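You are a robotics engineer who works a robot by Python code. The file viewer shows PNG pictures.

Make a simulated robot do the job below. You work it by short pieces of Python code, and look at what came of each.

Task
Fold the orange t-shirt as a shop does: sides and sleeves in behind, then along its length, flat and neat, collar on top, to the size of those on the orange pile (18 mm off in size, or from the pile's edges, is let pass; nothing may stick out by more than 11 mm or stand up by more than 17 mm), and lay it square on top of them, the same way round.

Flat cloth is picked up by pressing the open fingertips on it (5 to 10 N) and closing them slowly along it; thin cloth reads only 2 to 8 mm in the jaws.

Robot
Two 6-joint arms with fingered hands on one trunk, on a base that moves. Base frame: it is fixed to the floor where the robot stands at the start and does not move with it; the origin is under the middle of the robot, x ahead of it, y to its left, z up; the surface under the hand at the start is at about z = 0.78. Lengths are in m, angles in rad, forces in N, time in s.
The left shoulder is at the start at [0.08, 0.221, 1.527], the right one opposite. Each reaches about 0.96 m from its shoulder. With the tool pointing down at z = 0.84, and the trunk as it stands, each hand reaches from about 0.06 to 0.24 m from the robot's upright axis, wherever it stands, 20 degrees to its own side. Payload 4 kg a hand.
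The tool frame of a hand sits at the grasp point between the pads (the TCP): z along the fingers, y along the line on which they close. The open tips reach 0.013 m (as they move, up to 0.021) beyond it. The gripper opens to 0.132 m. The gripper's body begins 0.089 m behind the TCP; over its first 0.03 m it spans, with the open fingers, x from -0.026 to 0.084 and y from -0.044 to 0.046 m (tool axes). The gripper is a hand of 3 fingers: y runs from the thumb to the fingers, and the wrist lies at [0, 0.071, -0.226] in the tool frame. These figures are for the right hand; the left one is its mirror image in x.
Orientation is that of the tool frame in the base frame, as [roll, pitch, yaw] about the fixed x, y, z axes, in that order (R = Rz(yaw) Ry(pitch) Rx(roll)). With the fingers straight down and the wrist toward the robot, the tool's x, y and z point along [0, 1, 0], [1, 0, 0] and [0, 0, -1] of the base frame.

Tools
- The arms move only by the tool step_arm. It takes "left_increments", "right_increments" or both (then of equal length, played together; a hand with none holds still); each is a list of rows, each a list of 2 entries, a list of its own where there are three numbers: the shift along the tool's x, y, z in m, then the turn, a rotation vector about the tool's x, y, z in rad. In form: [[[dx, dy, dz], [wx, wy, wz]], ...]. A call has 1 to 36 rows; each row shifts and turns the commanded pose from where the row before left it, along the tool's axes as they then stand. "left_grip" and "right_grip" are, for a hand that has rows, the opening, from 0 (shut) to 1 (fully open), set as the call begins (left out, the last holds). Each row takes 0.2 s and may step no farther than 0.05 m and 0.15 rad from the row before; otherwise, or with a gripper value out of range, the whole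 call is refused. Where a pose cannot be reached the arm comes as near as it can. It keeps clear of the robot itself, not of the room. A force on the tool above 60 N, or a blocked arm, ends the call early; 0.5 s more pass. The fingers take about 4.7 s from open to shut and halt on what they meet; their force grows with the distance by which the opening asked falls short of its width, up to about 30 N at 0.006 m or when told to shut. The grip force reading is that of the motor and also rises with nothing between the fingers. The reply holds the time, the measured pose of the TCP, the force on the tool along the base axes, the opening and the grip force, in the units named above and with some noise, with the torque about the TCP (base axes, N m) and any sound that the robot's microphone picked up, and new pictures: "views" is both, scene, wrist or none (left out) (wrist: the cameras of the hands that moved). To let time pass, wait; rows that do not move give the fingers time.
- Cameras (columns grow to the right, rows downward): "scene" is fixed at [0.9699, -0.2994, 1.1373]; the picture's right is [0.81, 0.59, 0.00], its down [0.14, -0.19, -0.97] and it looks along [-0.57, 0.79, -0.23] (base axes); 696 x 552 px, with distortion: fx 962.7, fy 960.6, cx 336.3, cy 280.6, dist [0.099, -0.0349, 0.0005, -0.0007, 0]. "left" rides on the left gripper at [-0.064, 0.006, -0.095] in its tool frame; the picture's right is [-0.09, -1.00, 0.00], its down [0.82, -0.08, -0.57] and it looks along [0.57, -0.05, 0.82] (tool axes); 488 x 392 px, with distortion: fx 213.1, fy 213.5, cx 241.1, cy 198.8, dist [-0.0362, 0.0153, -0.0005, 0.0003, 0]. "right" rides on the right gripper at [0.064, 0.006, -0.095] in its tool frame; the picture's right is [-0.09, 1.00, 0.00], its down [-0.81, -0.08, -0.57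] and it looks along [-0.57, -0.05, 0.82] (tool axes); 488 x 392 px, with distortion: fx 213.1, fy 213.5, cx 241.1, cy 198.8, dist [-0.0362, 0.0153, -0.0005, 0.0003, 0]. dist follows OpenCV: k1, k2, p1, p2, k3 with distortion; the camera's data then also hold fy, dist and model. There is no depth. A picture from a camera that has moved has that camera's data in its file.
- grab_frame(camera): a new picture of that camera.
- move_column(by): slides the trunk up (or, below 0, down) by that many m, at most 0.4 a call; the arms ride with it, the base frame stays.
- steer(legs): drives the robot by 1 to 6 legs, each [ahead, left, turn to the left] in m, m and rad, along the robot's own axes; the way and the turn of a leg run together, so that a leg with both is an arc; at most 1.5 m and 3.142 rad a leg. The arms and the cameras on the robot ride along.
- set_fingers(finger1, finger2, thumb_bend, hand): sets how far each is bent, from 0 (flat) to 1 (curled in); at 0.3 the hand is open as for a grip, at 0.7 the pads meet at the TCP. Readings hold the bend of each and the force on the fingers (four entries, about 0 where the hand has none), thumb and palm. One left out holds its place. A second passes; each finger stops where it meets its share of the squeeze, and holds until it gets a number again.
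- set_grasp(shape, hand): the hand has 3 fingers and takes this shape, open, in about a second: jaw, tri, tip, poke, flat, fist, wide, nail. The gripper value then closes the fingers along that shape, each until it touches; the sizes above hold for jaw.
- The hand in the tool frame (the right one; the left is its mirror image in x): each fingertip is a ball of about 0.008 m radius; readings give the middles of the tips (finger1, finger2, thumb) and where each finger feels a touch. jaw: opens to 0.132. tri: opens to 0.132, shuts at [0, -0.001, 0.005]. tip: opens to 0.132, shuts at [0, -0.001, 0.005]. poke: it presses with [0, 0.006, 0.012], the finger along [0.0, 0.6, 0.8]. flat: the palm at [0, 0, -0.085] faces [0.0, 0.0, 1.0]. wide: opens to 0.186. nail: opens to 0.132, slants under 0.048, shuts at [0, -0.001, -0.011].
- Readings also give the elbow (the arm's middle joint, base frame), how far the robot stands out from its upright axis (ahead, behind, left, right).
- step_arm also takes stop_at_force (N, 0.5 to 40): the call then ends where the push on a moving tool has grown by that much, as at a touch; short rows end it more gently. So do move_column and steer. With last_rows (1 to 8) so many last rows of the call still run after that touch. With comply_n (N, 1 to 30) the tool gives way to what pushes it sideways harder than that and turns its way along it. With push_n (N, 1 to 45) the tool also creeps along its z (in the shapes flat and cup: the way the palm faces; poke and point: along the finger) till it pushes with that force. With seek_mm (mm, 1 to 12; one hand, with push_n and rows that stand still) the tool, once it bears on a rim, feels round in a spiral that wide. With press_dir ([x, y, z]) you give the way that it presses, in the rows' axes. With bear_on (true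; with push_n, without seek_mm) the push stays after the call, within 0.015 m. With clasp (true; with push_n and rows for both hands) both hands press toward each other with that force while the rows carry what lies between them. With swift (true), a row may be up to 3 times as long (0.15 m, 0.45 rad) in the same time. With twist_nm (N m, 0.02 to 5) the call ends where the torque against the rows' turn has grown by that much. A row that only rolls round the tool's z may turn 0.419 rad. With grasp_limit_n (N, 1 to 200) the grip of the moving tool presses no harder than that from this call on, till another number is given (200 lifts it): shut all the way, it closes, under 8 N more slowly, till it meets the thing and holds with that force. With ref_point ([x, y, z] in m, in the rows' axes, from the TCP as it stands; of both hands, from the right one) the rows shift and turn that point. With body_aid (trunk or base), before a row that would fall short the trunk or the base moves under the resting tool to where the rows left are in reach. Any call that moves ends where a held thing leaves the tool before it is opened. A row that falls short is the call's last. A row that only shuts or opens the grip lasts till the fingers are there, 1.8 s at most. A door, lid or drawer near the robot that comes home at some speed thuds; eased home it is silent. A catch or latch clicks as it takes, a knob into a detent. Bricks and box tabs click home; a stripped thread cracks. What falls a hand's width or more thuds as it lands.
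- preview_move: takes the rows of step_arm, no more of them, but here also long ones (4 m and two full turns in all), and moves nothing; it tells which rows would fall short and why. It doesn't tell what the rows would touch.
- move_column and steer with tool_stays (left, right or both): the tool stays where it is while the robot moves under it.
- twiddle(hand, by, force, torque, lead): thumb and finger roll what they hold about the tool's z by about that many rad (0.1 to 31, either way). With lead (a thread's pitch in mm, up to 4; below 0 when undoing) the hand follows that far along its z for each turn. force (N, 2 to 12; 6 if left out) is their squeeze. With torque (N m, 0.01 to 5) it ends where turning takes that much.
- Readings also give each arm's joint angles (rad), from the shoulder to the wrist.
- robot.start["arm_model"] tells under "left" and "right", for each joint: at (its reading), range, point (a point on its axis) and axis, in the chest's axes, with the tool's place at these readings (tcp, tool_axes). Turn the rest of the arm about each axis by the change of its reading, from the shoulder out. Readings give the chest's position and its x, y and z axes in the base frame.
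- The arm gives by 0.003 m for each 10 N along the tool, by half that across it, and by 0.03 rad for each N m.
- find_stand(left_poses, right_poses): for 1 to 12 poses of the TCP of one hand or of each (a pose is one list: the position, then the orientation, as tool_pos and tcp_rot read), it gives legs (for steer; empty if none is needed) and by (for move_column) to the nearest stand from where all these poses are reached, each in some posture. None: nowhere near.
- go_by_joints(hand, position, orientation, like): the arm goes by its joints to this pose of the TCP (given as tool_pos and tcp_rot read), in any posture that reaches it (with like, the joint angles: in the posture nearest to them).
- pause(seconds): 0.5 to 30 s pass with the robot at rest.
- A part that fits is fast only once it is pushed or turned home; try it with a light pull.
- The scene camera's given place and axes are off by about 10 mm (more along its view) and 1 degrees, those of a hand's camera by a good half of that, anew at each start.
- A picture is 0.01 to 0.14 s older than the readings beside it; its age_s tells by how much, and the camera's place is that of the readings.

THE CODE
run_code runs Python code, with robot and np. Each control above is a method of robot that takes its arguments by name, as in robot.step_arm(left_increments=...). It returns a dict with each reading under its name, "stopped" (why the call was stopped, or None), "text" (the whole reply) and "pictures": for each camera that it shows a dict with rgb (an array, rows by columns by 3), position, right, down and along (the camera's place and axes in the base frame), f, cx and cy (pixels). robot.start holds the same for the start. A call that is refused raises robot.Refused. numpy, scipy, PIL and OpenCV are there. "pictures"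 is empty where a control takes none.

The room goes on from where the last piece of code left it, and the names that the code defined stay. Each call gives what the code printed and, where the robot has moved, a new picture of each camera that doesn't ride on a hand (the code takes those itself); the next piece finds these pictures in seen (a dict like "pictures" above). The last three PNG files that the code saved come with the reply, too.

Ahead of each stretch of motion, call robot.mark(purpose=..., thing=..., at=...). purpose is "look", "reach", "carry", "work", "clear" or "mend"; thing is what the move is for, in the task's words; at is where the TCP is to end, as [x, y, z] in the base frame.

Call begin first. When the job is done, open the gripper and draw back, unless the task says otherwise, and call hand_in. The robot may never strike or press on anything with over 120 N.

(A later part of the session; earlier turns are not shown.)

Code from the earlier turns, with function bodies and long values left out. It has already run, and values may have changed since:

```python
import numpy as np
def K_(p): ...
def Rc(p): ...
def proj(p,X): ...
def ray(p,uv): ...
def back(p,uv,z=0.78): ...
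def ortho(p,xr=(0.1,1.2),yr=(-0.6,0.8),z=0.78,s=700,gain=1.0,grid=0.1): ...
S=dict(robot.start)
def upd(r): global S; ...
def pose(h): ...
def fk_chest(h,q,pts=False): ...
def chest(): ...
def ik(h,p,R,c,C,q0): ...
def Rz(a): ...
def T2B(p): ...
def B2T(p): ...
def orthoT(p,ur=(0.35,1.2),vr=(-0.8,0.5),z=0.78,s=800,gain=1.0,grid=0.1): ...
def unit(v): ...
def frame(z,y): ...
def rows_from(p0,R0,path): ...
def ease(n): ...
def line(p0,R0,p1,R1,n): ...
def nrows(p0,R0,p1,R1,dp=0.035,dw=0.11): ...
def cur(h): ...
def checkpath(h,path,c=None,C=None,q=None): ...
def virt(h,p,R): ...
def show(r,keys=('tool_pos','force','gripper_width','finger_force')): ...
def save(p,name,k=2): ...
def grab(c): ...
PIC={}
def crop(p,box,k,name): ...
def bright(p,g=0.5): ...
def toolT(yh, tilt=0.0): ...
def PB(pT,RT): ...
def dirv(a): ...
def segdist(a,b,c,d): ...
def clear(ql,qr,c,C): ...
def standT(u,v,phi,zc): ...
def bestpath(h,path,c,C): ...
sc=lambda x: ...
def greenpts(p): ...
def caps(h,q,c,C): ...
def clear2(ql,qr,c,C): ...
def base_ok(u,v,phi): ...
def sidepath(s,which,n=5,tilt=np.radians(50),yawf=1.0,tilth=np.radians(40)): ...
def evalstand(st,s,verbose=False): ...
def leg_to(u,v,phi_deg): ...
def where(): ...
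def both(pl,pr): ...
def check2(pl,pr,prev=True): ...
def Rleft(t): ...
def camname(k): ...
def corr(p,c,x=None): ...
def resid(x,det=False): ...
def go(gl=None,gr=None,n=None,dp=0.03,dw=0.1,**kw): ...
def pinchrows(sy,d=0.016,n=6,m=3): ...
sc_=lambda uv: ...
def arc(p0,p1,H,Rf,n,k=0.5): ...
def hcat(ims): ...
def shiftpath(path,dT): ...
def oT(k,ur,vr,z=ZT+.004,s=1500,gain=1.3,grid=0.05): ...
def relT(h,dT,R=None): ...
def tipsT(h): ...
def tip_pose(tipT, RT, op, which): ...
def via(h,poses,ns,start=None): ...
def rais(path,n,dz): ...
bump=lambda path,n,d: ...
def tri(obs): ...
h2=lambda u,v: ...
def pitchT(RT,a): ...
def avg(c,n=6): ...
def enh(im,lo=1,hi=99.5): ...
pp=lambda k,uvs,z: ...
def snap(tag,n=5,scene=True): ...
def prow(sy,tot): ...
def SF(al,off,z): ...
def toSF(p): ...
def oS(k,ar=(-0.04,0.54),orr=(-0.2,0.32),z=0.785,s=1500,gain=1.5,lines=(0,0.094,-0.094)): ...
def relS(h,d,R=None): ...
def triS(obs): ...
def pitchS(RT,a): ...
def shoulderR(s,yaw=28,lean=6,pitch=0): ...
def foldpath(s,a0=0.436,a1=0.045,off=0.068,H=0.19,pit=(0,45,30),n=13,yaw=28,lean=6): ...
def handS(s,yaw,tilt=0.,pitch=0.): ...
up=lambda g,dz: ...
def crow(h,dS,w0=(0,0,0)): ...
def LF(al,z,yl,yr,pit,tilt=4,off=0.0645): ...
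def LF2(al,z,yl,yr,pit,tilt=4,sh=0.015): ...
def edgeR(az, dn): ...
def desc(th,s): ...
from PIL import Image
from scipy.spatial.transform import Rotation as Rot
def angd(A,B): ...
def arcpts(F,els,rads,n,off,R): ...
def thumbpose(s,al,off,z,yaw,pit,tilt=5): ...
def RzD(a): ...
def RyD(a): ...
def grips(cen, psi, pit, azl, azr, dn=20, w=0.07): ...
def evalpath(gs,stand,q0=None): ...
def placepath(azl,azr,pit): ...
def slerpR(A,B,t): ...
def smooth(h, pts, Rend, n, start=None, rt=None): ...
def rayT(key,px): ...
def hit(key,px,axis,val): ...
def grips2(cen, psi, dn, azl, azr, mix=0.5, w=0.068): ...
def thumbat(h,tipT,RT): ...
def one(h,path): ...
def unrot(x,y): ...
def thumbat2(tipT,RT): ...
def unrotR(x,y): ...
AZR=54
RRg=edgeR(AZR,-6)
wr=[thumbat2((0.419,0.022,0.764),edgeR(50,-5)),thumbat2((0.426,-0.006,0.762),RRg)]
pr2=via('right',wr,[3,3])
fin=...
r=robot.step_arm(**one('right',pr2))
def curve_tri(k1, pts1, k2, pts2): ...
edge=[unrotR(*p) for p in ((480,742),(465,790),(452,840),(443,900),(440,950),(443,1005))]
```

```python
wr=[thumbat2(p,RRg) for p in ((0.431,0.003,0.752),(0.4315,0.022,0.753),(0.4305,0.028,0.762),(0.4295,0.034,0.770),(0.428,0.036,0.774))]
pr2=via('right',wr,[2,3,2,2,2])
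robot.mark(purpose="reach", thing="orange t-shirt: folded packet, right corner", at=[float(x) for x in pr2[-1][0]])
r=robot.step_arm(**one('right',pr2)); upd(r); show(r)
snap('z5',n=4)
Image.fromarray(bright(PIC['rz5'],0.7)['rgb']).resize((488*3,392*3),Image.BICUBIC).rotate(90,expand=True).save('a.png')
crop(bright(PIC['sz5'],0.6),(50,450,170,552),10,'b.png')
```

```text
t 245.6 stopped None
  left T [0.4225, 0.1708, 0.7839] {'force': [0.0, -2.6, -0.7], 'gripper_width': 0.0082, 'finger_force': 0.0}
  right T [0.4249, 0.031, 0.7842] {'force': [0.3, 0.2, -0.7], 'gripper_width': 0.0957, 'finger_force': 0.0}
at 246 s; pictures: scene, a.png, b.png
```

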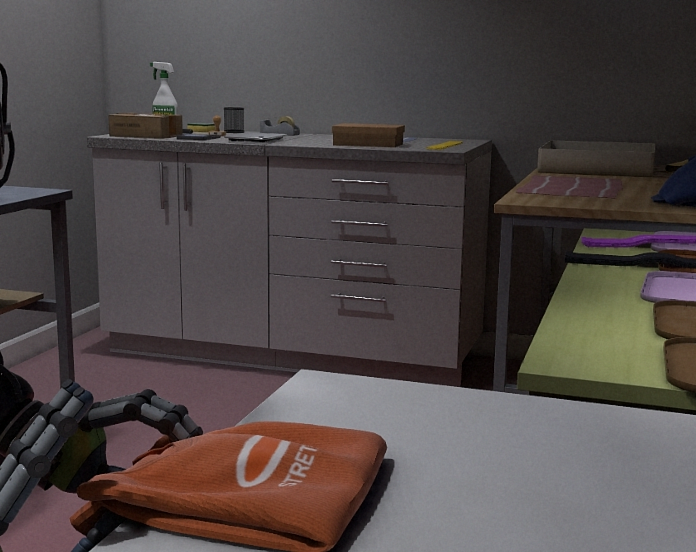

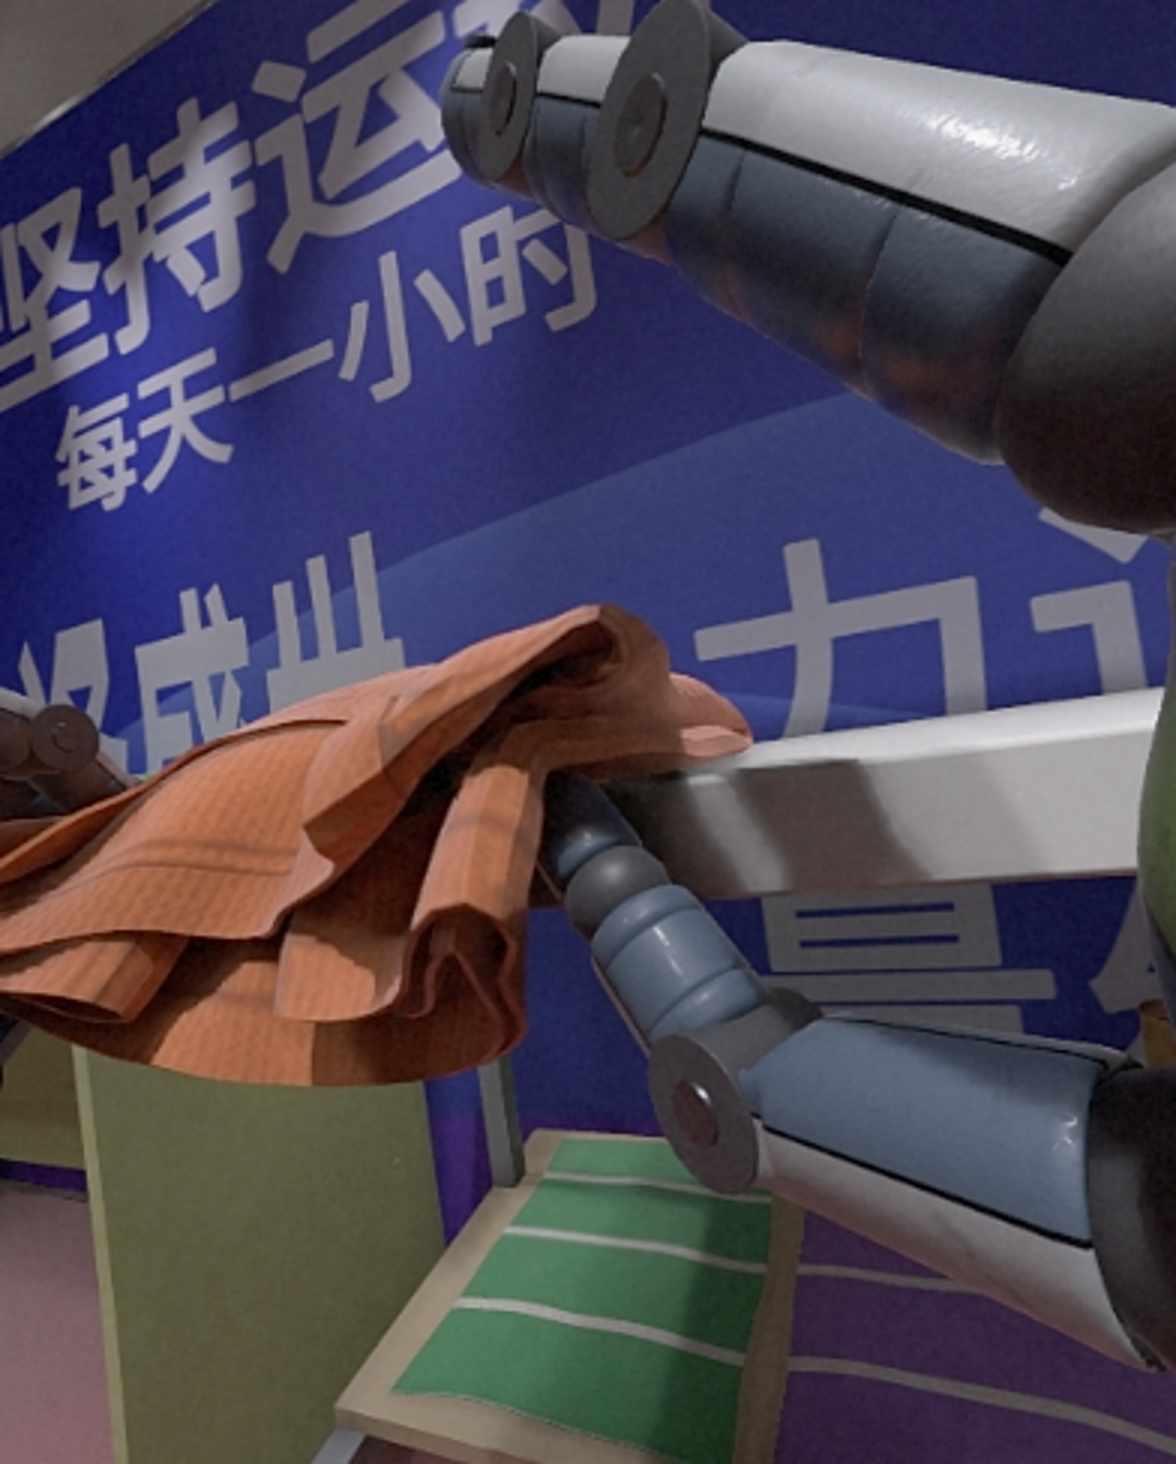

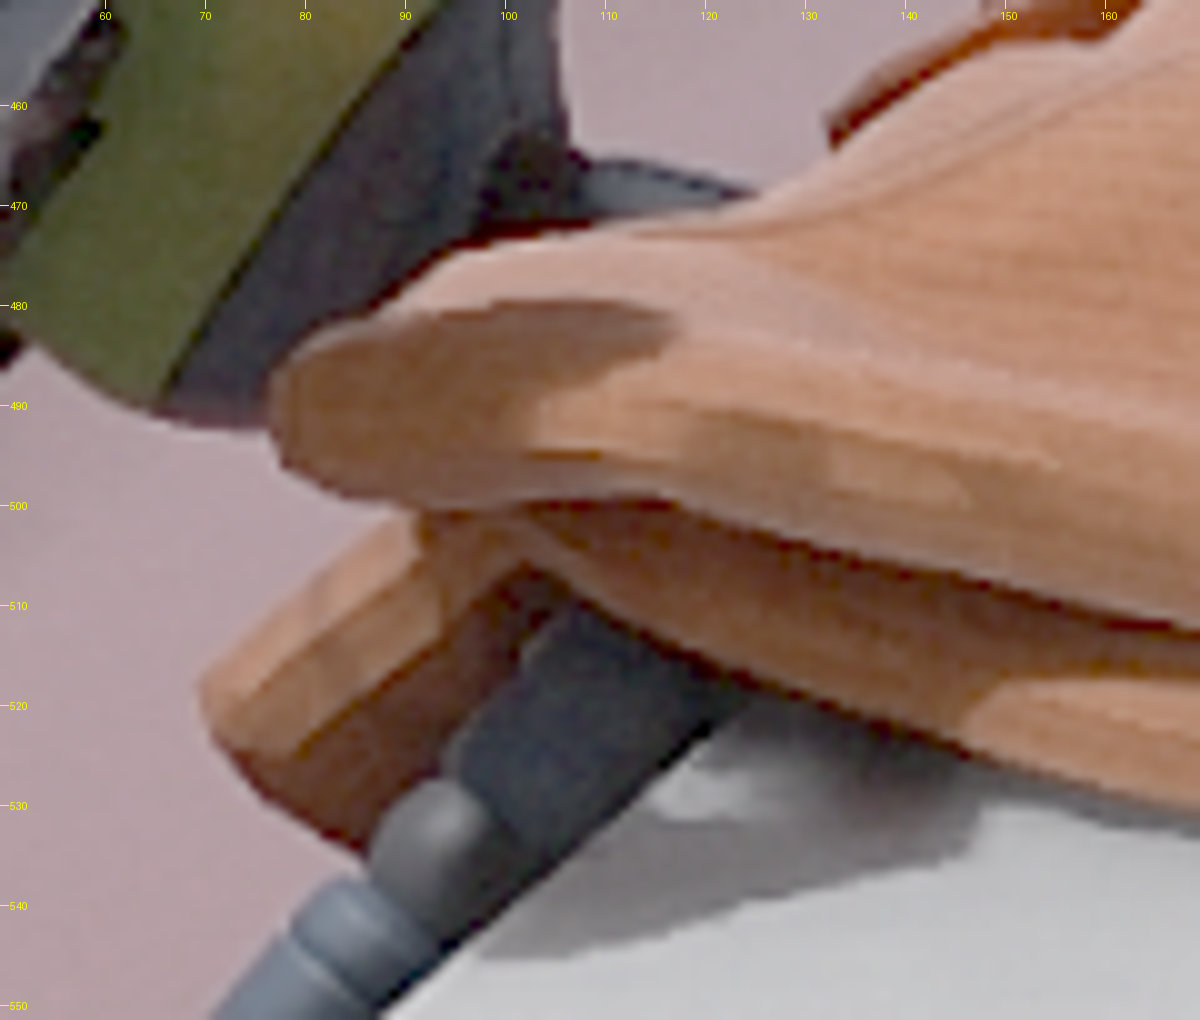

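```python
def rollR(R,rho): return R@Rot.from_euler('z',rho,degrees=True).as_matrix()
print('edge apex',tri([('sz5',(102,506)),('rz5',unrotR(548,770))]))
PTS={'tip':(0,-0.0096,0.004),'dist':(0,-0.022,-0.012),'knu':(0,-0.042,-0.038),'base':(0,-0.03,-0.095),'palmR-':(-0.028,-0.044,-0.089),'palmR+':(-0.028,0.046,-0.089),'f1':(0.012,0.102,-0.012),'f2':(-0.012,0.102,-0.012),'cam':(0.084,0.006,-0.095)}
for rho in (-45,45):
    R=rollR(edgeR(56,-8),rho); g=thumbat2((0.433,0.04,0.750),R); p=B2T(g[0])
    print(rho,'y',np.round(R[:,1],2),{k:np.round(p+R@np.array(v),3).tolist() for k,v in PTS.items()})
RRr=rollR(edgeR(56,-8),-45)
RRg=edgeR(52,-4)
ex=via('right',[thumbat2((0.424,0.018,0.764),rollR(edgeR(55,-7),-10)),thumbat2((0.428,-0.004,0.752),rollR(edgeR(56,-8),-35)),thumbat2((0.4335,0.0,0.746),RRr)],[3,4,2])
en=via('right',[thumbat2((0.4335,0.038,0.746),RRr),thumbat2((0.4305,0.038,0.758),RRr),thumbat2((0.424,0.038,0.767),rollR(edgeR(54,-6),-22)),thumbat2((0.417,0.038,0.773),RRg)],[5,2,3,3],start=ex[-1])
check2(line(*cur('left'),*cur('left'),len(ex+en)),ex+en)
```

```text
edge apex (array([0.4122, 0.0296, 0.7847]), [0.0009, 0.0009])
-45 y [-0.64  0.31  0.7 ] {'tip': [0.433, 0.04, 0.751], 'dist': [0.432, 0.023, 0.74], 'knu': [0.43, -0.005, 0.723], 'base': [0.391, -0.048, 0.723], 'palmR-': [0.418, -0.061, 0.734], 'palmR+': [0.36, -0.033, 0.797], 'f1': [0.346, 0.067, 0.819], 'f2': [0.358, 0.056, 0.835], 'cam': [0.323, 0.003, 0.689]}
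45 y [ 0.53 -0.48  0.7 ] {'tip': [0.434, 0.039, 0.75], 'dist': [0.418, 0.032, 0.739], 'knu': [0.393, 0.02, 0.722], 'base': [0.368, -0.033, 0.722], 'palmR-': [0.382, -0.03, 0.693], 'palmR+': [0.43, -0.073, 0.756], 'f1': [0.476, -0.024, 0.834], 'f2': [0.492, -0.031, 0.818], 'cam': [0.333, -0.023, 0.806]}
err 0.0 0.0274 margin 0.84 0.0 clear [0.06 0.07 0.07 0.07 0.08 0.08 0.08 0.09 0.09 0.08 0.08 0.07 0.07 0.06 0.06 0.06 0.06 0.05 0.05 0.05 0.05 0.05]
end q [-0.95 -0.31  1.28 -1.26 -0.86  1.89] [ 0.01 -0.32  1.32  1.22 -0.75 -1.76]
right hand would fall short: row 8, 9, 12 (row 8: joint 6 at its end (1 is at the shoulder); short by 0.003 m and 0.052 rad; another posture of the arm reaches the last pose; with body_aid the robot looks for a place from which the rows are in reach)
left fingertips at the last pose, as now bent (base frame): [[0.348, 0.294, 0.791], [0.337, 0.315, 0.79], [0.346, 0.306, 0.772]]
right fingertips at the last pose, as now bent (base frame): [[0.361, 0.157, 0.885], [0.384, 0.149, 0.885], [0.38, 0.175, 0.775]]
at 246 s; pictures: scene
```

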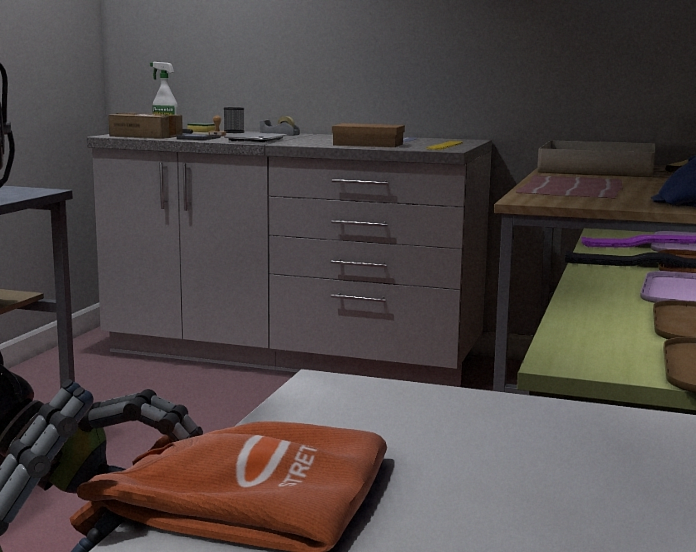

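```python
c,C=standT(0.008,0.075,0,1.422)
q0=np.array(S['right_joint angles'])
for az,dn,rho in ((56,-8,-36),(56,0,-40),(58,5,-40),(58,0,-36),(60,5,-36),(60,10,-40)):
    R=rollR(edgeR(az,dn),rho); d=R@np.array([0,0.615,0.788])
    o=checkpath('right',[thumbat2((0.4335,0.0,0.746),R),thumbat2((0.4335,0.038,0.746),R)],c,C,q0)
    print(az,dn,rho,'d',np.round(d,2),[ (np.round(x[0],2).tolist(),round(x[2],2)) for x in o])
```

```text
56 -8 -36 d [0.1  0.79 0.6 ] [([0.13, -0.2, 0.0, 0.99, 1.91, -0.66, -3.0], np.float64(0.0)), ([-0.06, -0.22, 0.0, 1.04, 2.03, -0.51, -3.0], np.float64(0.0))]
56 0 -40 d [0.11 0.87 0.47] [([0.09, -0.28, 0.0, 1.17, 1.72, -0.49, -2.87], np.float64(0.13)), ([-0.13, -0.27, 0.0, 1.17, 1.95, -0.33, -2.98], np.float64(0.02))]
58 5 -40 d [0.1  0.91 0.4 ] [([0.08, -0.3, 0.0, 1.27, 1.42, -0.47, -2.63], np.float64(0.37)), ([-0.12, -0.3, 0.0, 1.27, 1.48, -0.31, -2.58], np.float64(0.43))]
58 0 -36 d [0.11 0.86 0.5 ] [([0.13, -0.26, 0.0, 1.18, 1.55, -0.57, -2.71], np.float64(0.3)), ([-0.08, -0.26, 0.0, 1.18, 1.69, -0.41, -2.72], np.float64(0.28))]
60 5 -36 d [0.1  0.9  0.43] [([0.12, -0.28, 0.0, 1.27, 1.29, -0.56, -2.5], np.float64(0.5)), ([-0.07, -0.28, 0.0, 1.27, 1.32, -0.4, -2.41], np.float64(0.59))]
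60 10 -40 d [0.09 0.94 0.33] [([0.07, -0.31, 0.0, 1.35, 1.13, -0.48, -2.39], np.float64(0.61)), ([-0.12, -0.31, 0.0, 1.35, 1.05, -0.34, -2.2], np.float64(0.8))]
at 246 s; pictures: none, as the robot has not moved
```

```python
RRr=rollR(edgeR(58,2),-37)
ex=via('right',[thumbat2((0.427,0.018,0.764),rollR(edgeR(55,-4),-8)),thumbat2((0.429,-0.002,0.750),rollR(edgeR(57,0),-28)),thumbat2((0.437,0.0,0.742),RRr)],[3,3,2])
en=via('right',[thumbat2((0.437,0.038,0.742),RRr),thumbat2((0.432,0.038,0.749),RRr),thumbat2((0.4305,0.038,0.758),RRr),thumbat2((0.424,0.038,0.767),rollR(edgeR(55,-1),-19)),thumbat2((0.417,0.038,0.773),RRg)],[5,1,2,3,3],start=ex[-1])
check2(line(*cur('left'),*cur('left'),len(ex+en)),ex+en)
robot.mark(purpose="mend", thing="orange t-shirt: get the thumb deeper under the right corner", at=[float(x) for x in en[-1][0]])
r=robot.step_arm(**one('right',ex)); upd(r); show(r)
snap('z6',n=4)
Image.fromarray(bright(PIC['rz6'],0.7)['rgb']).resize((488*3,392*3),Image.BICUBIC).rotate(90,expand=True).save('a.png')
crop(bright(PIC['sz6'],0.6),(50,450,170,552),10,'b.png')
```

```text
err 0.0 0.0 margin 0.84 0.32 clear [0.06 0.07 0.07 0.08 0.08 0.08 0.09 0.09 0.08 0.08 0.07 0.07 0.07 0.06 0.06 0.06 0.06 0.05 0.05 0.05 0.05 0.05]
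end q [-0.95 -0.31  1.28 -1.26 -0.86  1.89] [ 0.01 -0.32  1.32  1.22 -0.75 -1.76]
every row is in reach
left fingertips at the last pose, as now bent (base frame): [[0.348, 0.294, 0.791], [0.337, 0.315, 0.79], [0.346, 0.306, 0.772]]
right fingertips at the last pose, as now bent (base frame): [[0.361, 0.157, 0.885], [0.384, 0.149, 0.885], [0.38, 0.175, 0.775]]
t 248.4 stopped None
  left T [0.4223, 0.1708, 0.784] {'force': [0.1, -2.6, -0.3], 'gripper_width': 0.0082, 'finger_force': 0.1}
  right T [0.43, -0.0001, 0.7509] {'force': [0.0, 0.1, 0.0], 'gripper_width': 0.0974, 'finger_force': 0.1}
at 251 s; pictures: scene, a.png, b.png
```

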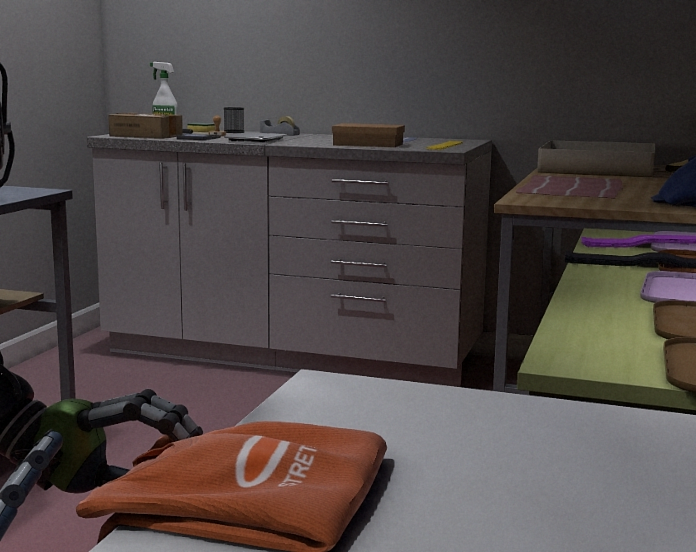

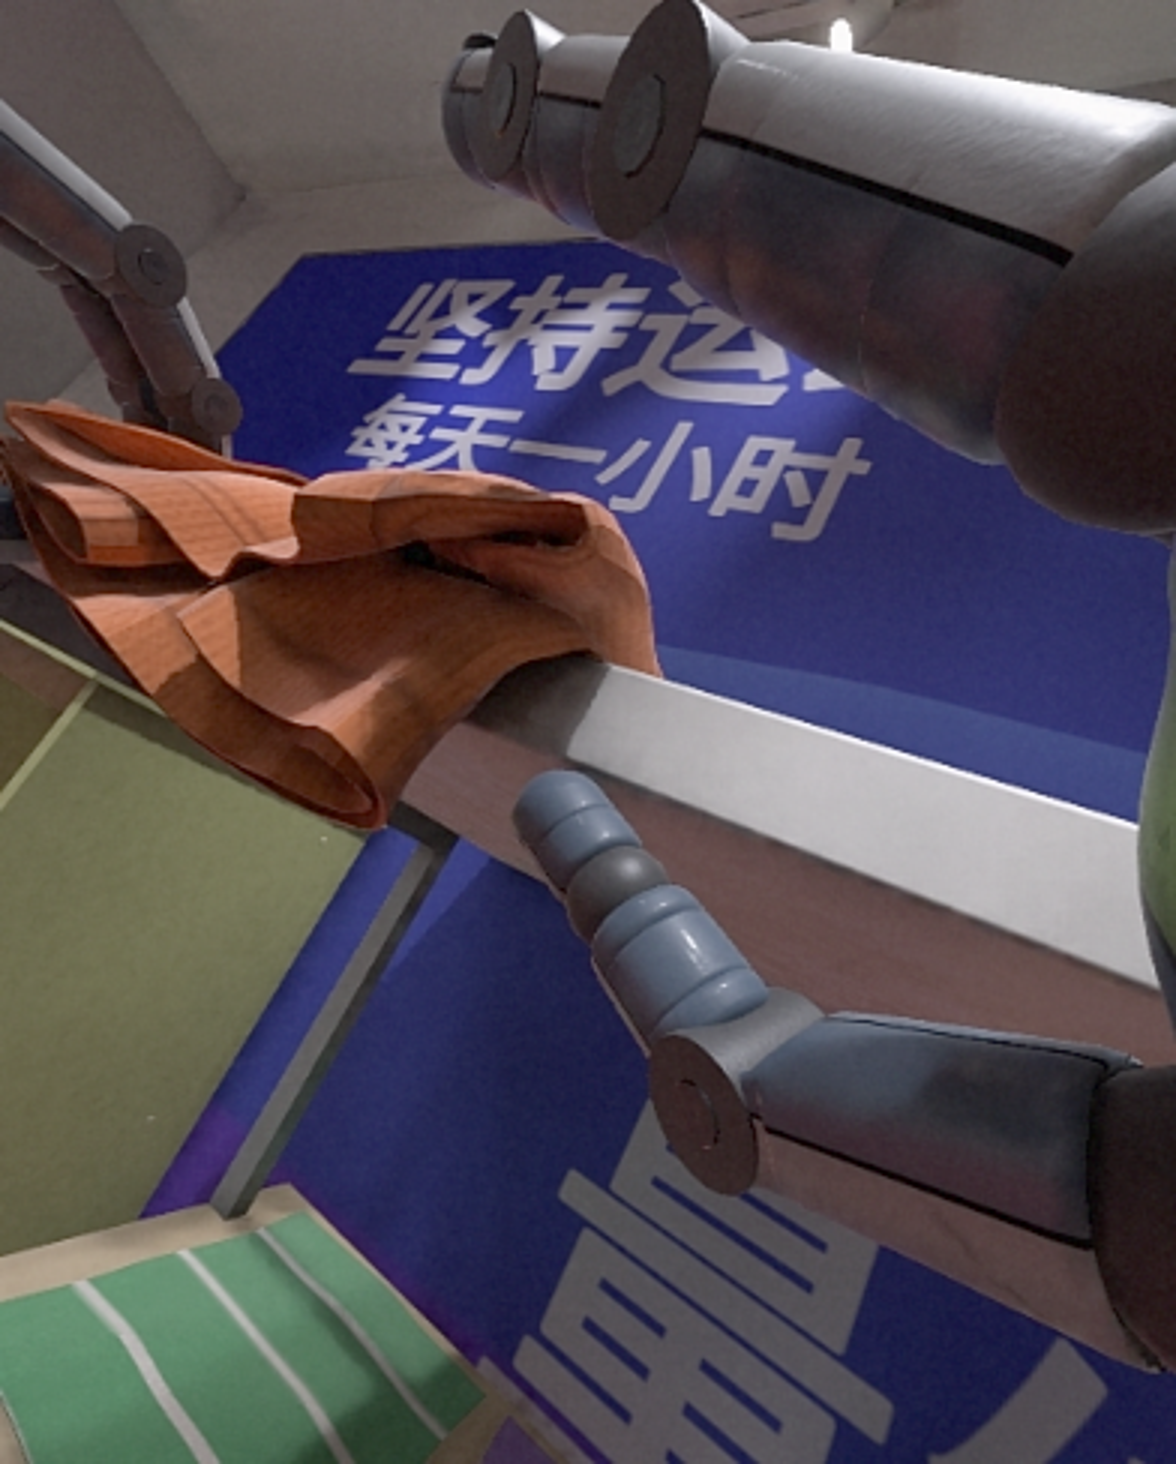

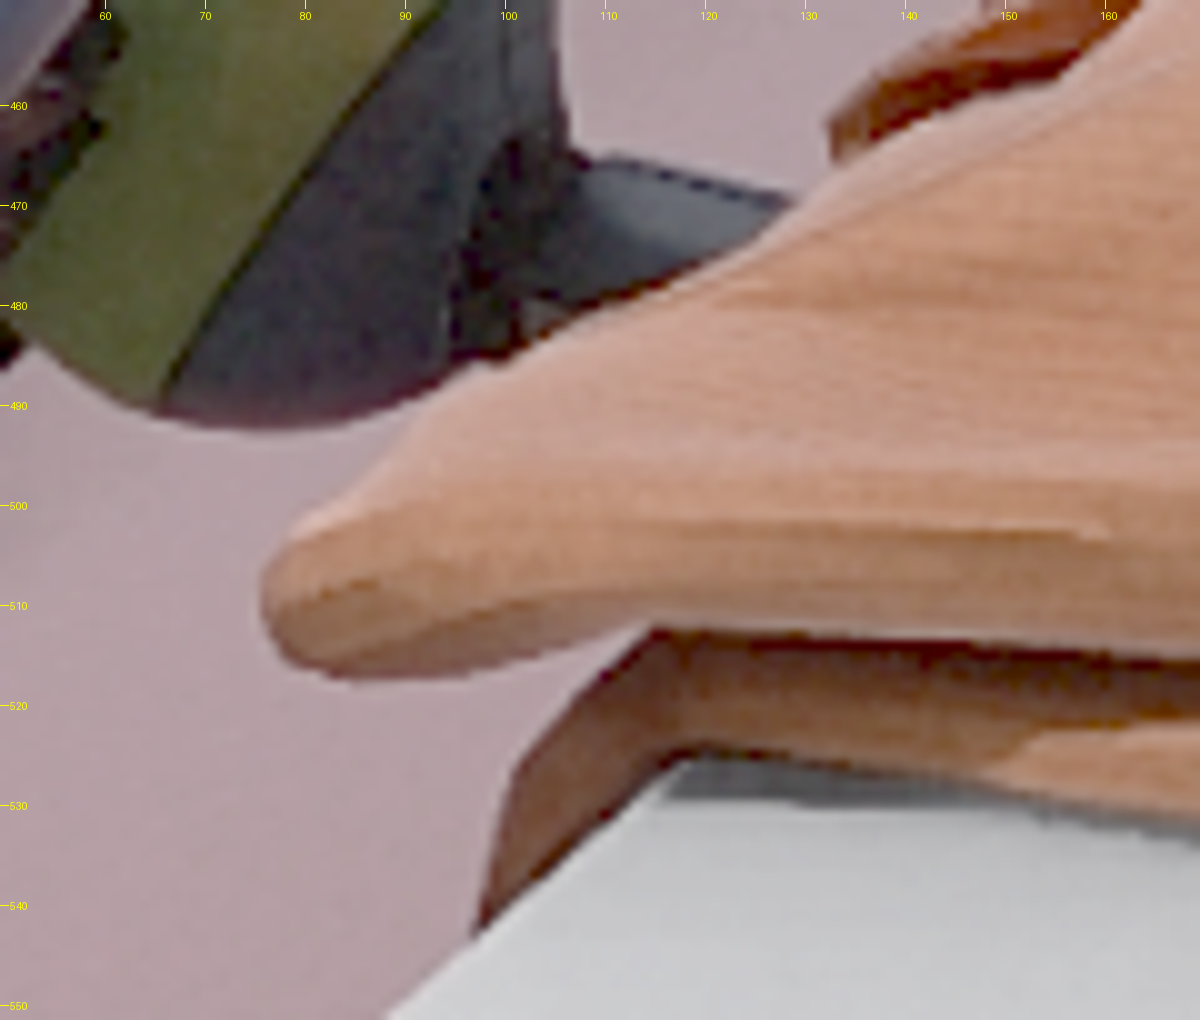

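```python
for px in ((385,828),(410,775),(460,718),(500,680),(300,803),(200,735)):
    print(px,[hit('rz6',unrotR(*px),0,u).tolist() for u in (0.41,0.42,0.43,0.44)])
print(tri([('rz6',unrotR(385,828)),('rz4',unrotR(443,1005))]))
print(np.round(tipsT('right'),4))
```

```text
(385, 828) [[0.41, 0.014, 0.728], [0.42, 0.022, 0.727], [0.43, 0.03, 0.727], [0.44, 0.039, 0.727]]
(410, 775) [[0.41, 0.015, 0.737], [0.42, 0.023, 0.738], [0.43, 0.032, 0.739], [0.44, 0.04, 0.74]]
(460, 718) [[0.41, 0.012, 0.749], [0.42, 0.02, 0.751], [0.43, 0.028, 0.754], [0.44, 0.036, 0.756]]
(500, 680) [[0.41, 0.009, 0.757], [0.42, 0.017, 0.761], [0.43, 0.024, 0.764], [0.44, 0.032, 0.768]]
(300, 803) [[0.41, 0.032, 0.724], [0.42, 0.043, 0.724], [0.43, 0.053, 0.724], [0.44, 0.064, 0.723]]
(200, 735) [[0.41, 0.065, 0.726], [0.42, 0.08, 0.726], [0.43, 0.094, 0.726], [0.44, 0.109, 0.726]]
(array([0.4266, 0.027 , 0.7274]), [0.0004, 0.0004])
[[ 0.3653  0.0309  0.8258]
 [ 0.3823  0.0209  0.8397]
 [ 0.4365 -0.0005  0.744 ]]
at 251 s; pictures: none, as the robot has not moved
```

```python
en=via('right',[thumbat2((0.442,0.008,0.739),RRr),thumbat2((0.442,0.041,0.739),RRr),thumbat2((0.4325,0.041,0.745),RRr),thumbat2((0.4305,0.040,0.758),RRr),thumbat2((0.425,0.038,0.767),rollR(edgeR(55,-1),-19)),thumbat2((0.419,0.036,0.773),RRg)],[1,4,2,2,3,3])
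r=robot.step_arm(**one('right',en)); upd(r); show(r)
print(np.round(tipsT('right'),4))
snap('z7',n=4)
Image.fromarray(bright(PIC['rz7'],0.7)['rgb']).resize((488*3,392*3),Image.BICUBIC).rotate(90,expand=True).save('a.png')
crop(bright(PIC['sz7'],0.6),(50,450,170,552),10,'b.png')
```

```text
t 258.5 stopped None
  left T [0.4222, 0.1709, 0.7841] {'force': [-0.1, -2.5, -0.4], 'gripper_width': 0.0082, 'finger_force': 0.0}
  right T [0.4157, 0.0311, 0.7835] {'force': [-0.3, 0.4, 0.3], 'gripper_width': 0.0975, 'finger_force': 0.1}
[[0.3942 0.0241 0.8848]
 [0.4132 0.0094 0.8842]
 [0.4186 0.0339 0.775 ]]
at 259 s; pictures: scene, a.png, b.png
```

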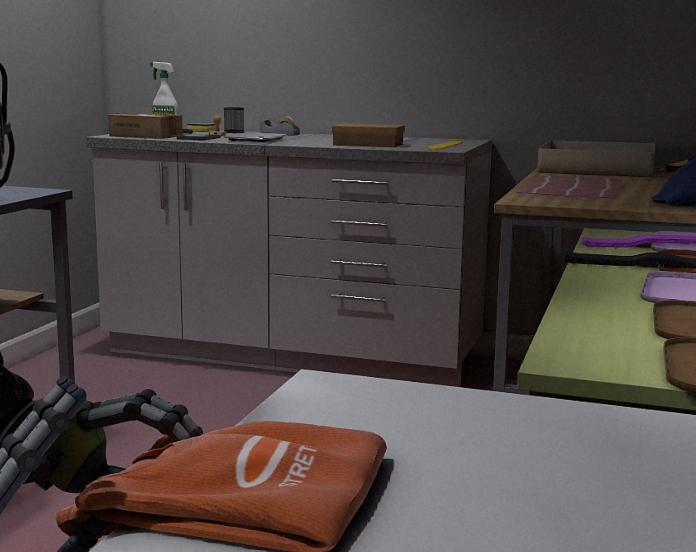

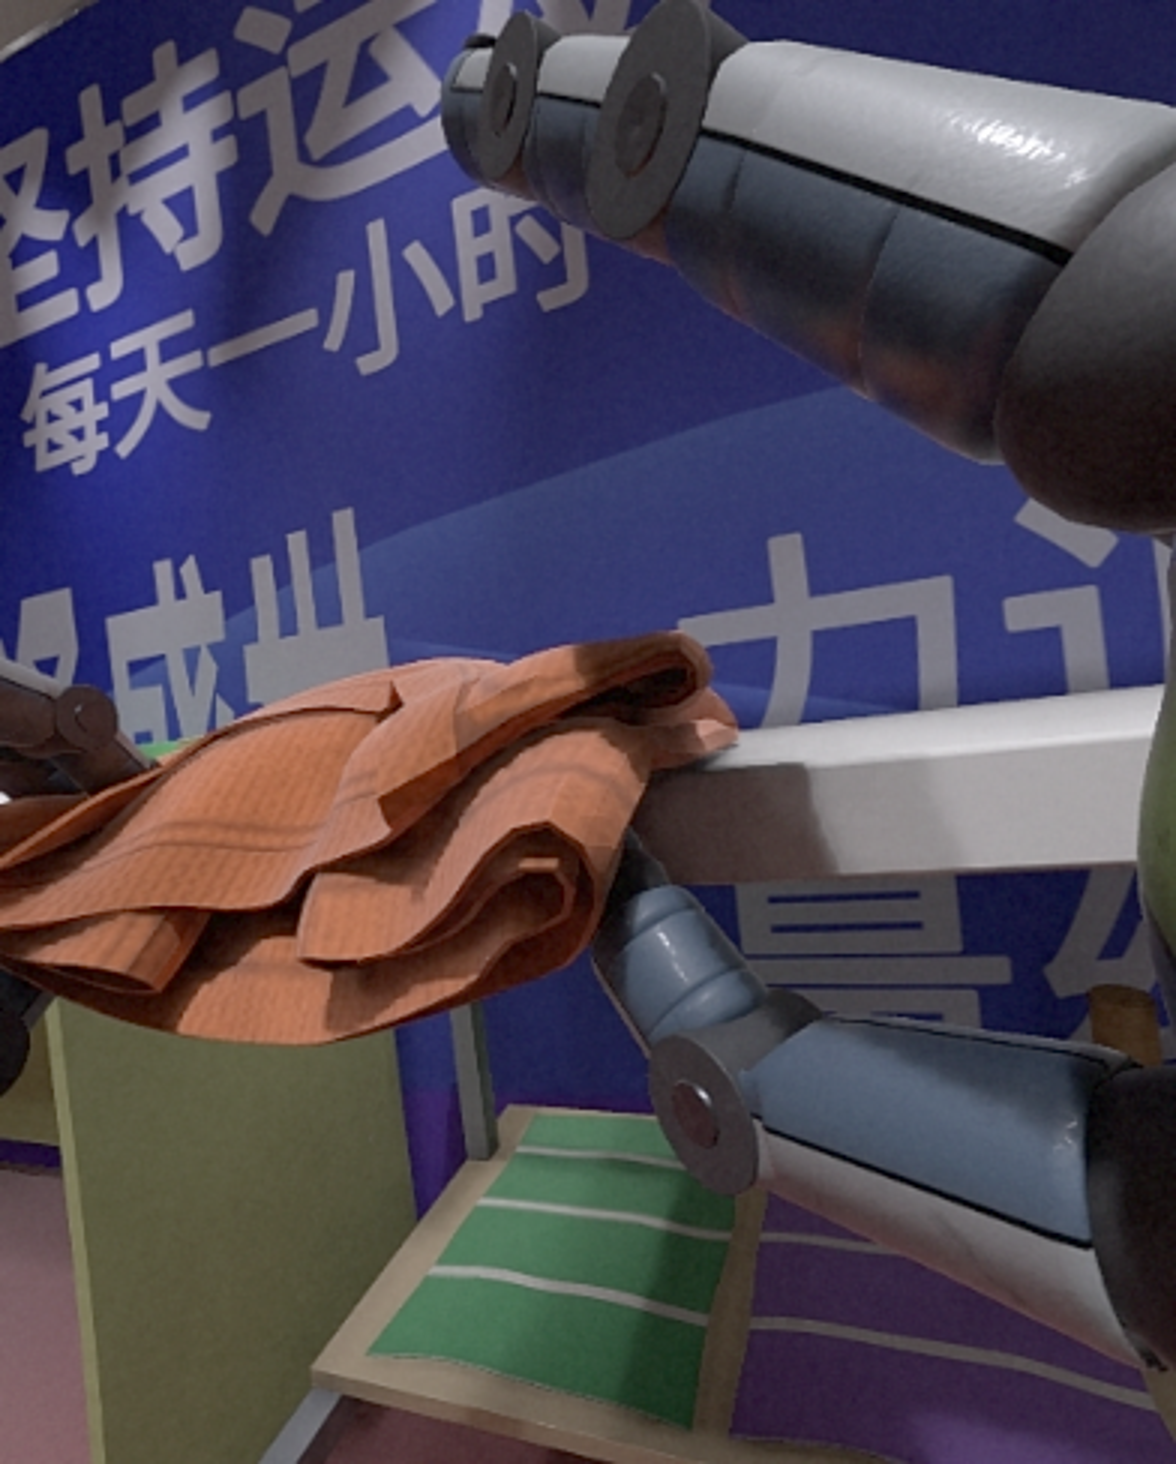

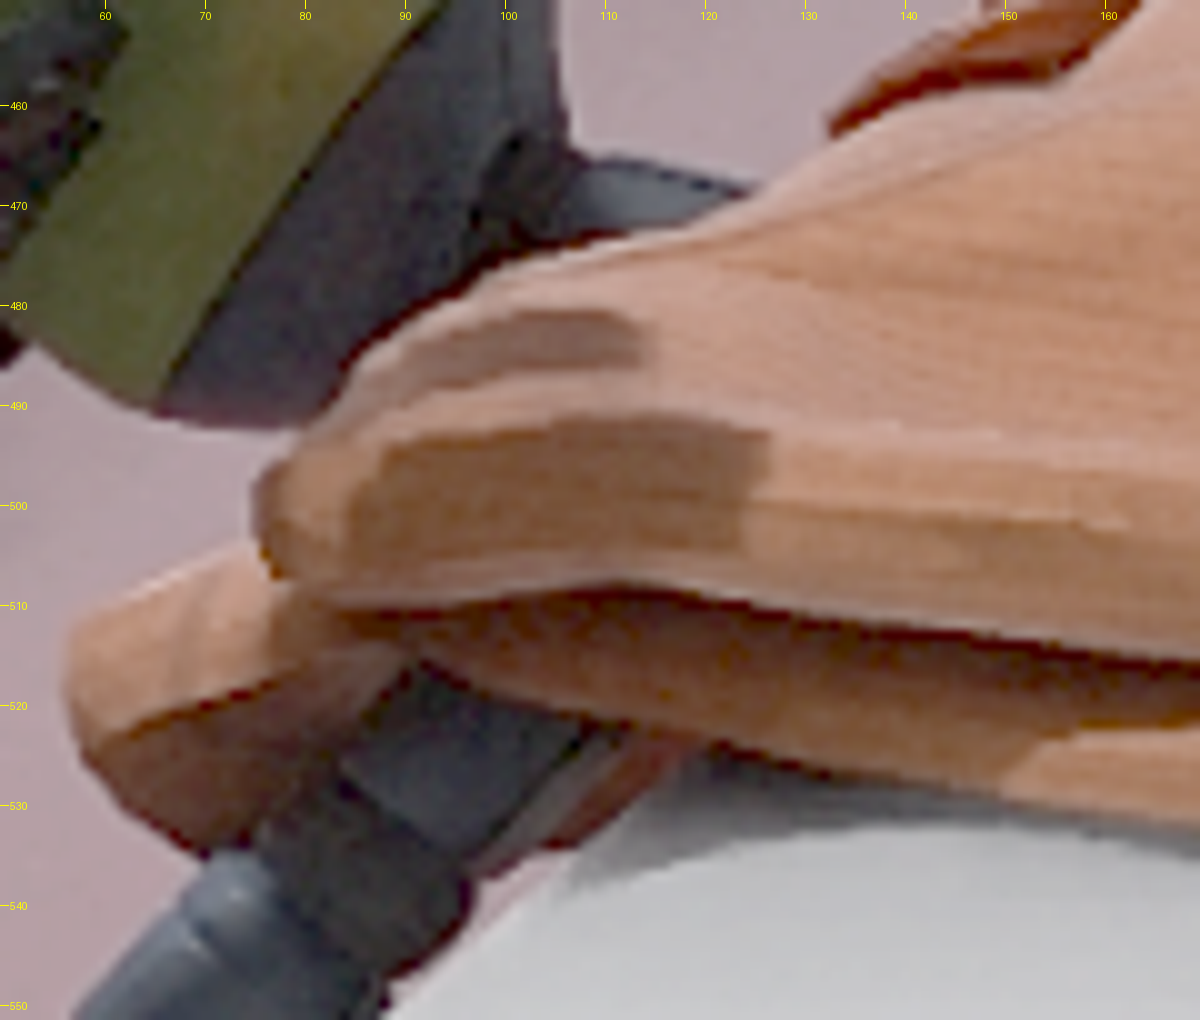

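```python
robot.mark(purpose="reach", thing="orange t-shirt: folded packet, right corner", at=[float(x) for x in cur('right')[0]])
r=robot.set_fingers(finger1=0.74,finger2=0.74,hand='right'); upd(r)
r=robot.pause(seconds=0.6); upd(r); show(r)
print(S['right_fingertips'],S['right_bend'],S['right_finger forces'],np.round(tipsT('right'),4))
print(S['left_fingertips'],S['left_bend'],S['left_finger forces'],np.round(tipsT('left'),4))
snap('z8',n=4)
Image.fromarray(bright(PIC['rz8'],0.7)['rgb']).resize((488*3,392*3),Image.BICUBIC).rotate(90,expand=True).save('a.png')
crop(bright(PIC['sz8'],0.7),(0,380,420,552),4,'b.png')
```

```text
t 260.6 stopped None
  left T [0.4221, 0.1709, 0.784] {'force': [0.3, -2.3, -0.6], 'gripper_width': 0.0082, 'finger_force': 0.0}
  right T [0.4159, 0.0312, 0.7837] {'force': [-0.4, 0.5, 1.1], 'gripper_width': 0.0074, 'finger_force': 0.1}
[[0.0121, 0.0075, 0.0042], [-0.012, 0.0088, 0.0045], [0.0005, -0.0134, 0.005]] [0.71, 0.69, 0.69] [0.0, 0.0, 0.1, 0.0, 0.0, 0.1] [[0.4085 0.0416 0.7914]
 [0.4277 0.027  0.7929]
 [0.4192 0.0362 0.7707]]
[[-0.0122, 0.0075, 0.0023], [0.0124, 0.006, 0.0018], [0.0001, -0.0125, 0.005]] [0.71, 0.71, 0.69] [0.0, 0.0, 0.0, 0.0, 0.1, 0.1] [[0.4249 0.159  0.7918]
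 [0.4219 0.1834 0.7901]
 [0.4284 0.1716 0.7721]]
at 261 s; pictures: scene, a.png, b.png
```

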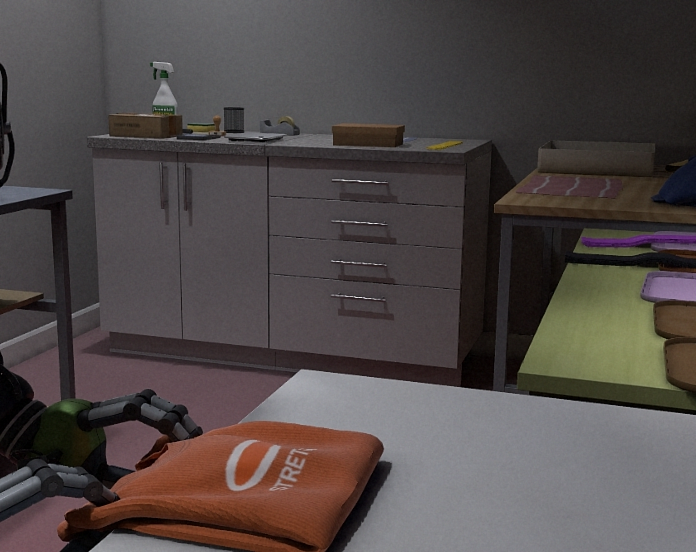

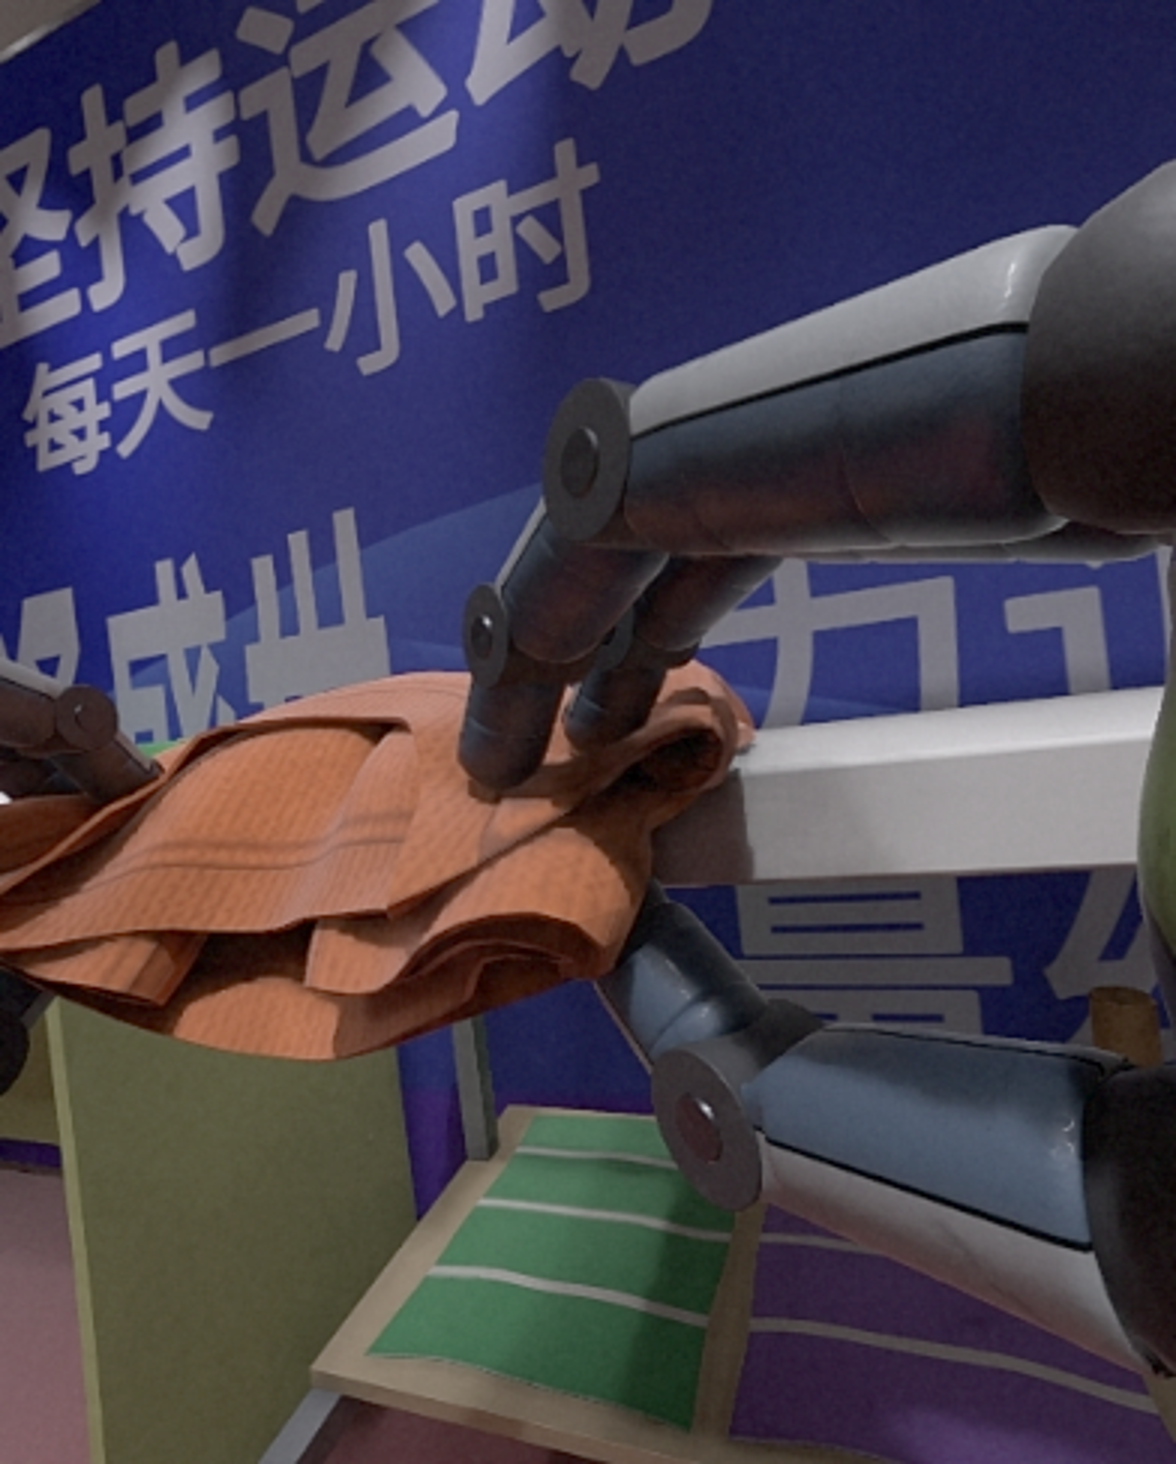

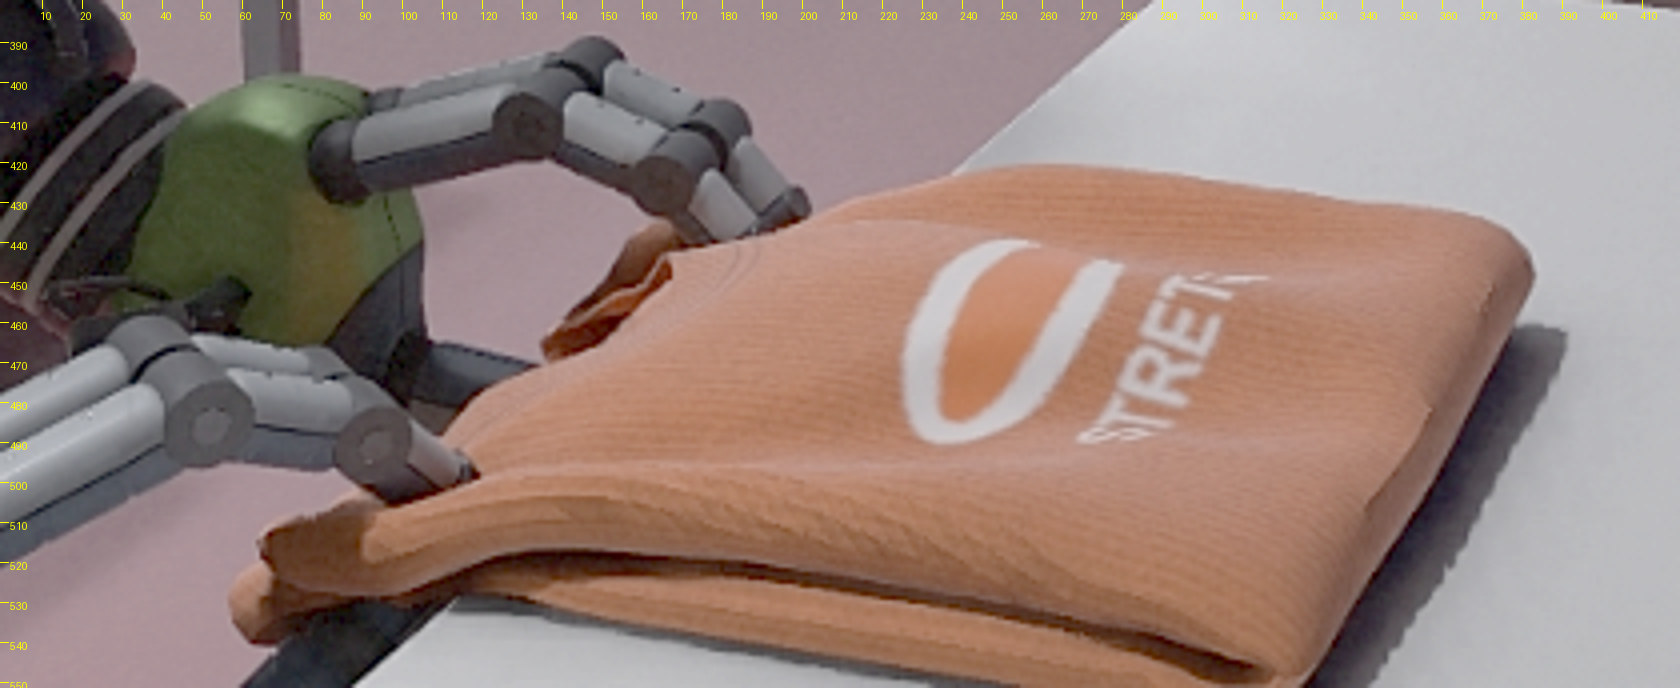

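```python
ims=[oT(k,(0.36,0.66),(-0.04,0.24),z=0.795,s=2300,gain=1.3) for k in ['sz8','sy2']]
hcat(ims).save('a.png')
PIN=np.array([0,-0.003,0.004])
RL0=RzD(-19.7)@cur('left')[1]; RR0=RzD(-19.7)@cur('right')[1]
print(B2T(cur('left')[0])+RL0@PIN, B2T(cur('right')[0])+RR0@PIN)
print(angd(RL0,edgeR(6,-6)),angd(RR0,edgeR(52,-4)))
def G(cen,psi,pit,w=0.0735,skew=0.003):
    # poses of both TCPs from the midpoint of the two pinches (table frame), packet azimuth and pitch
    Q=RzD(psi)@RyD(pit); lat=RzD(psi)@np.array([0,1,0.])
    a=min(90,pit*2.5); ax=RzD(psi)@RyD(a)@np.array([1,0,0.])   # the way the cloth runs from the pinches
    out=[]
    for s,R0 in ((1,edgeR(6,-6)),(-1,edgeR(52,-4))):
        R=Q@R0; p=np.array(cen)+s*w*lat+s*skew*ax
        out.append(PB(p-R@PIN,R))
    return tuple(out)
```

```text
[0.42639186 0.1713635  0.78144349] [0.4184585  0.03455515 0.7809947 ]
0.3325850694130724 0.37758890890057184
at 261 s; pictures: a.png
```

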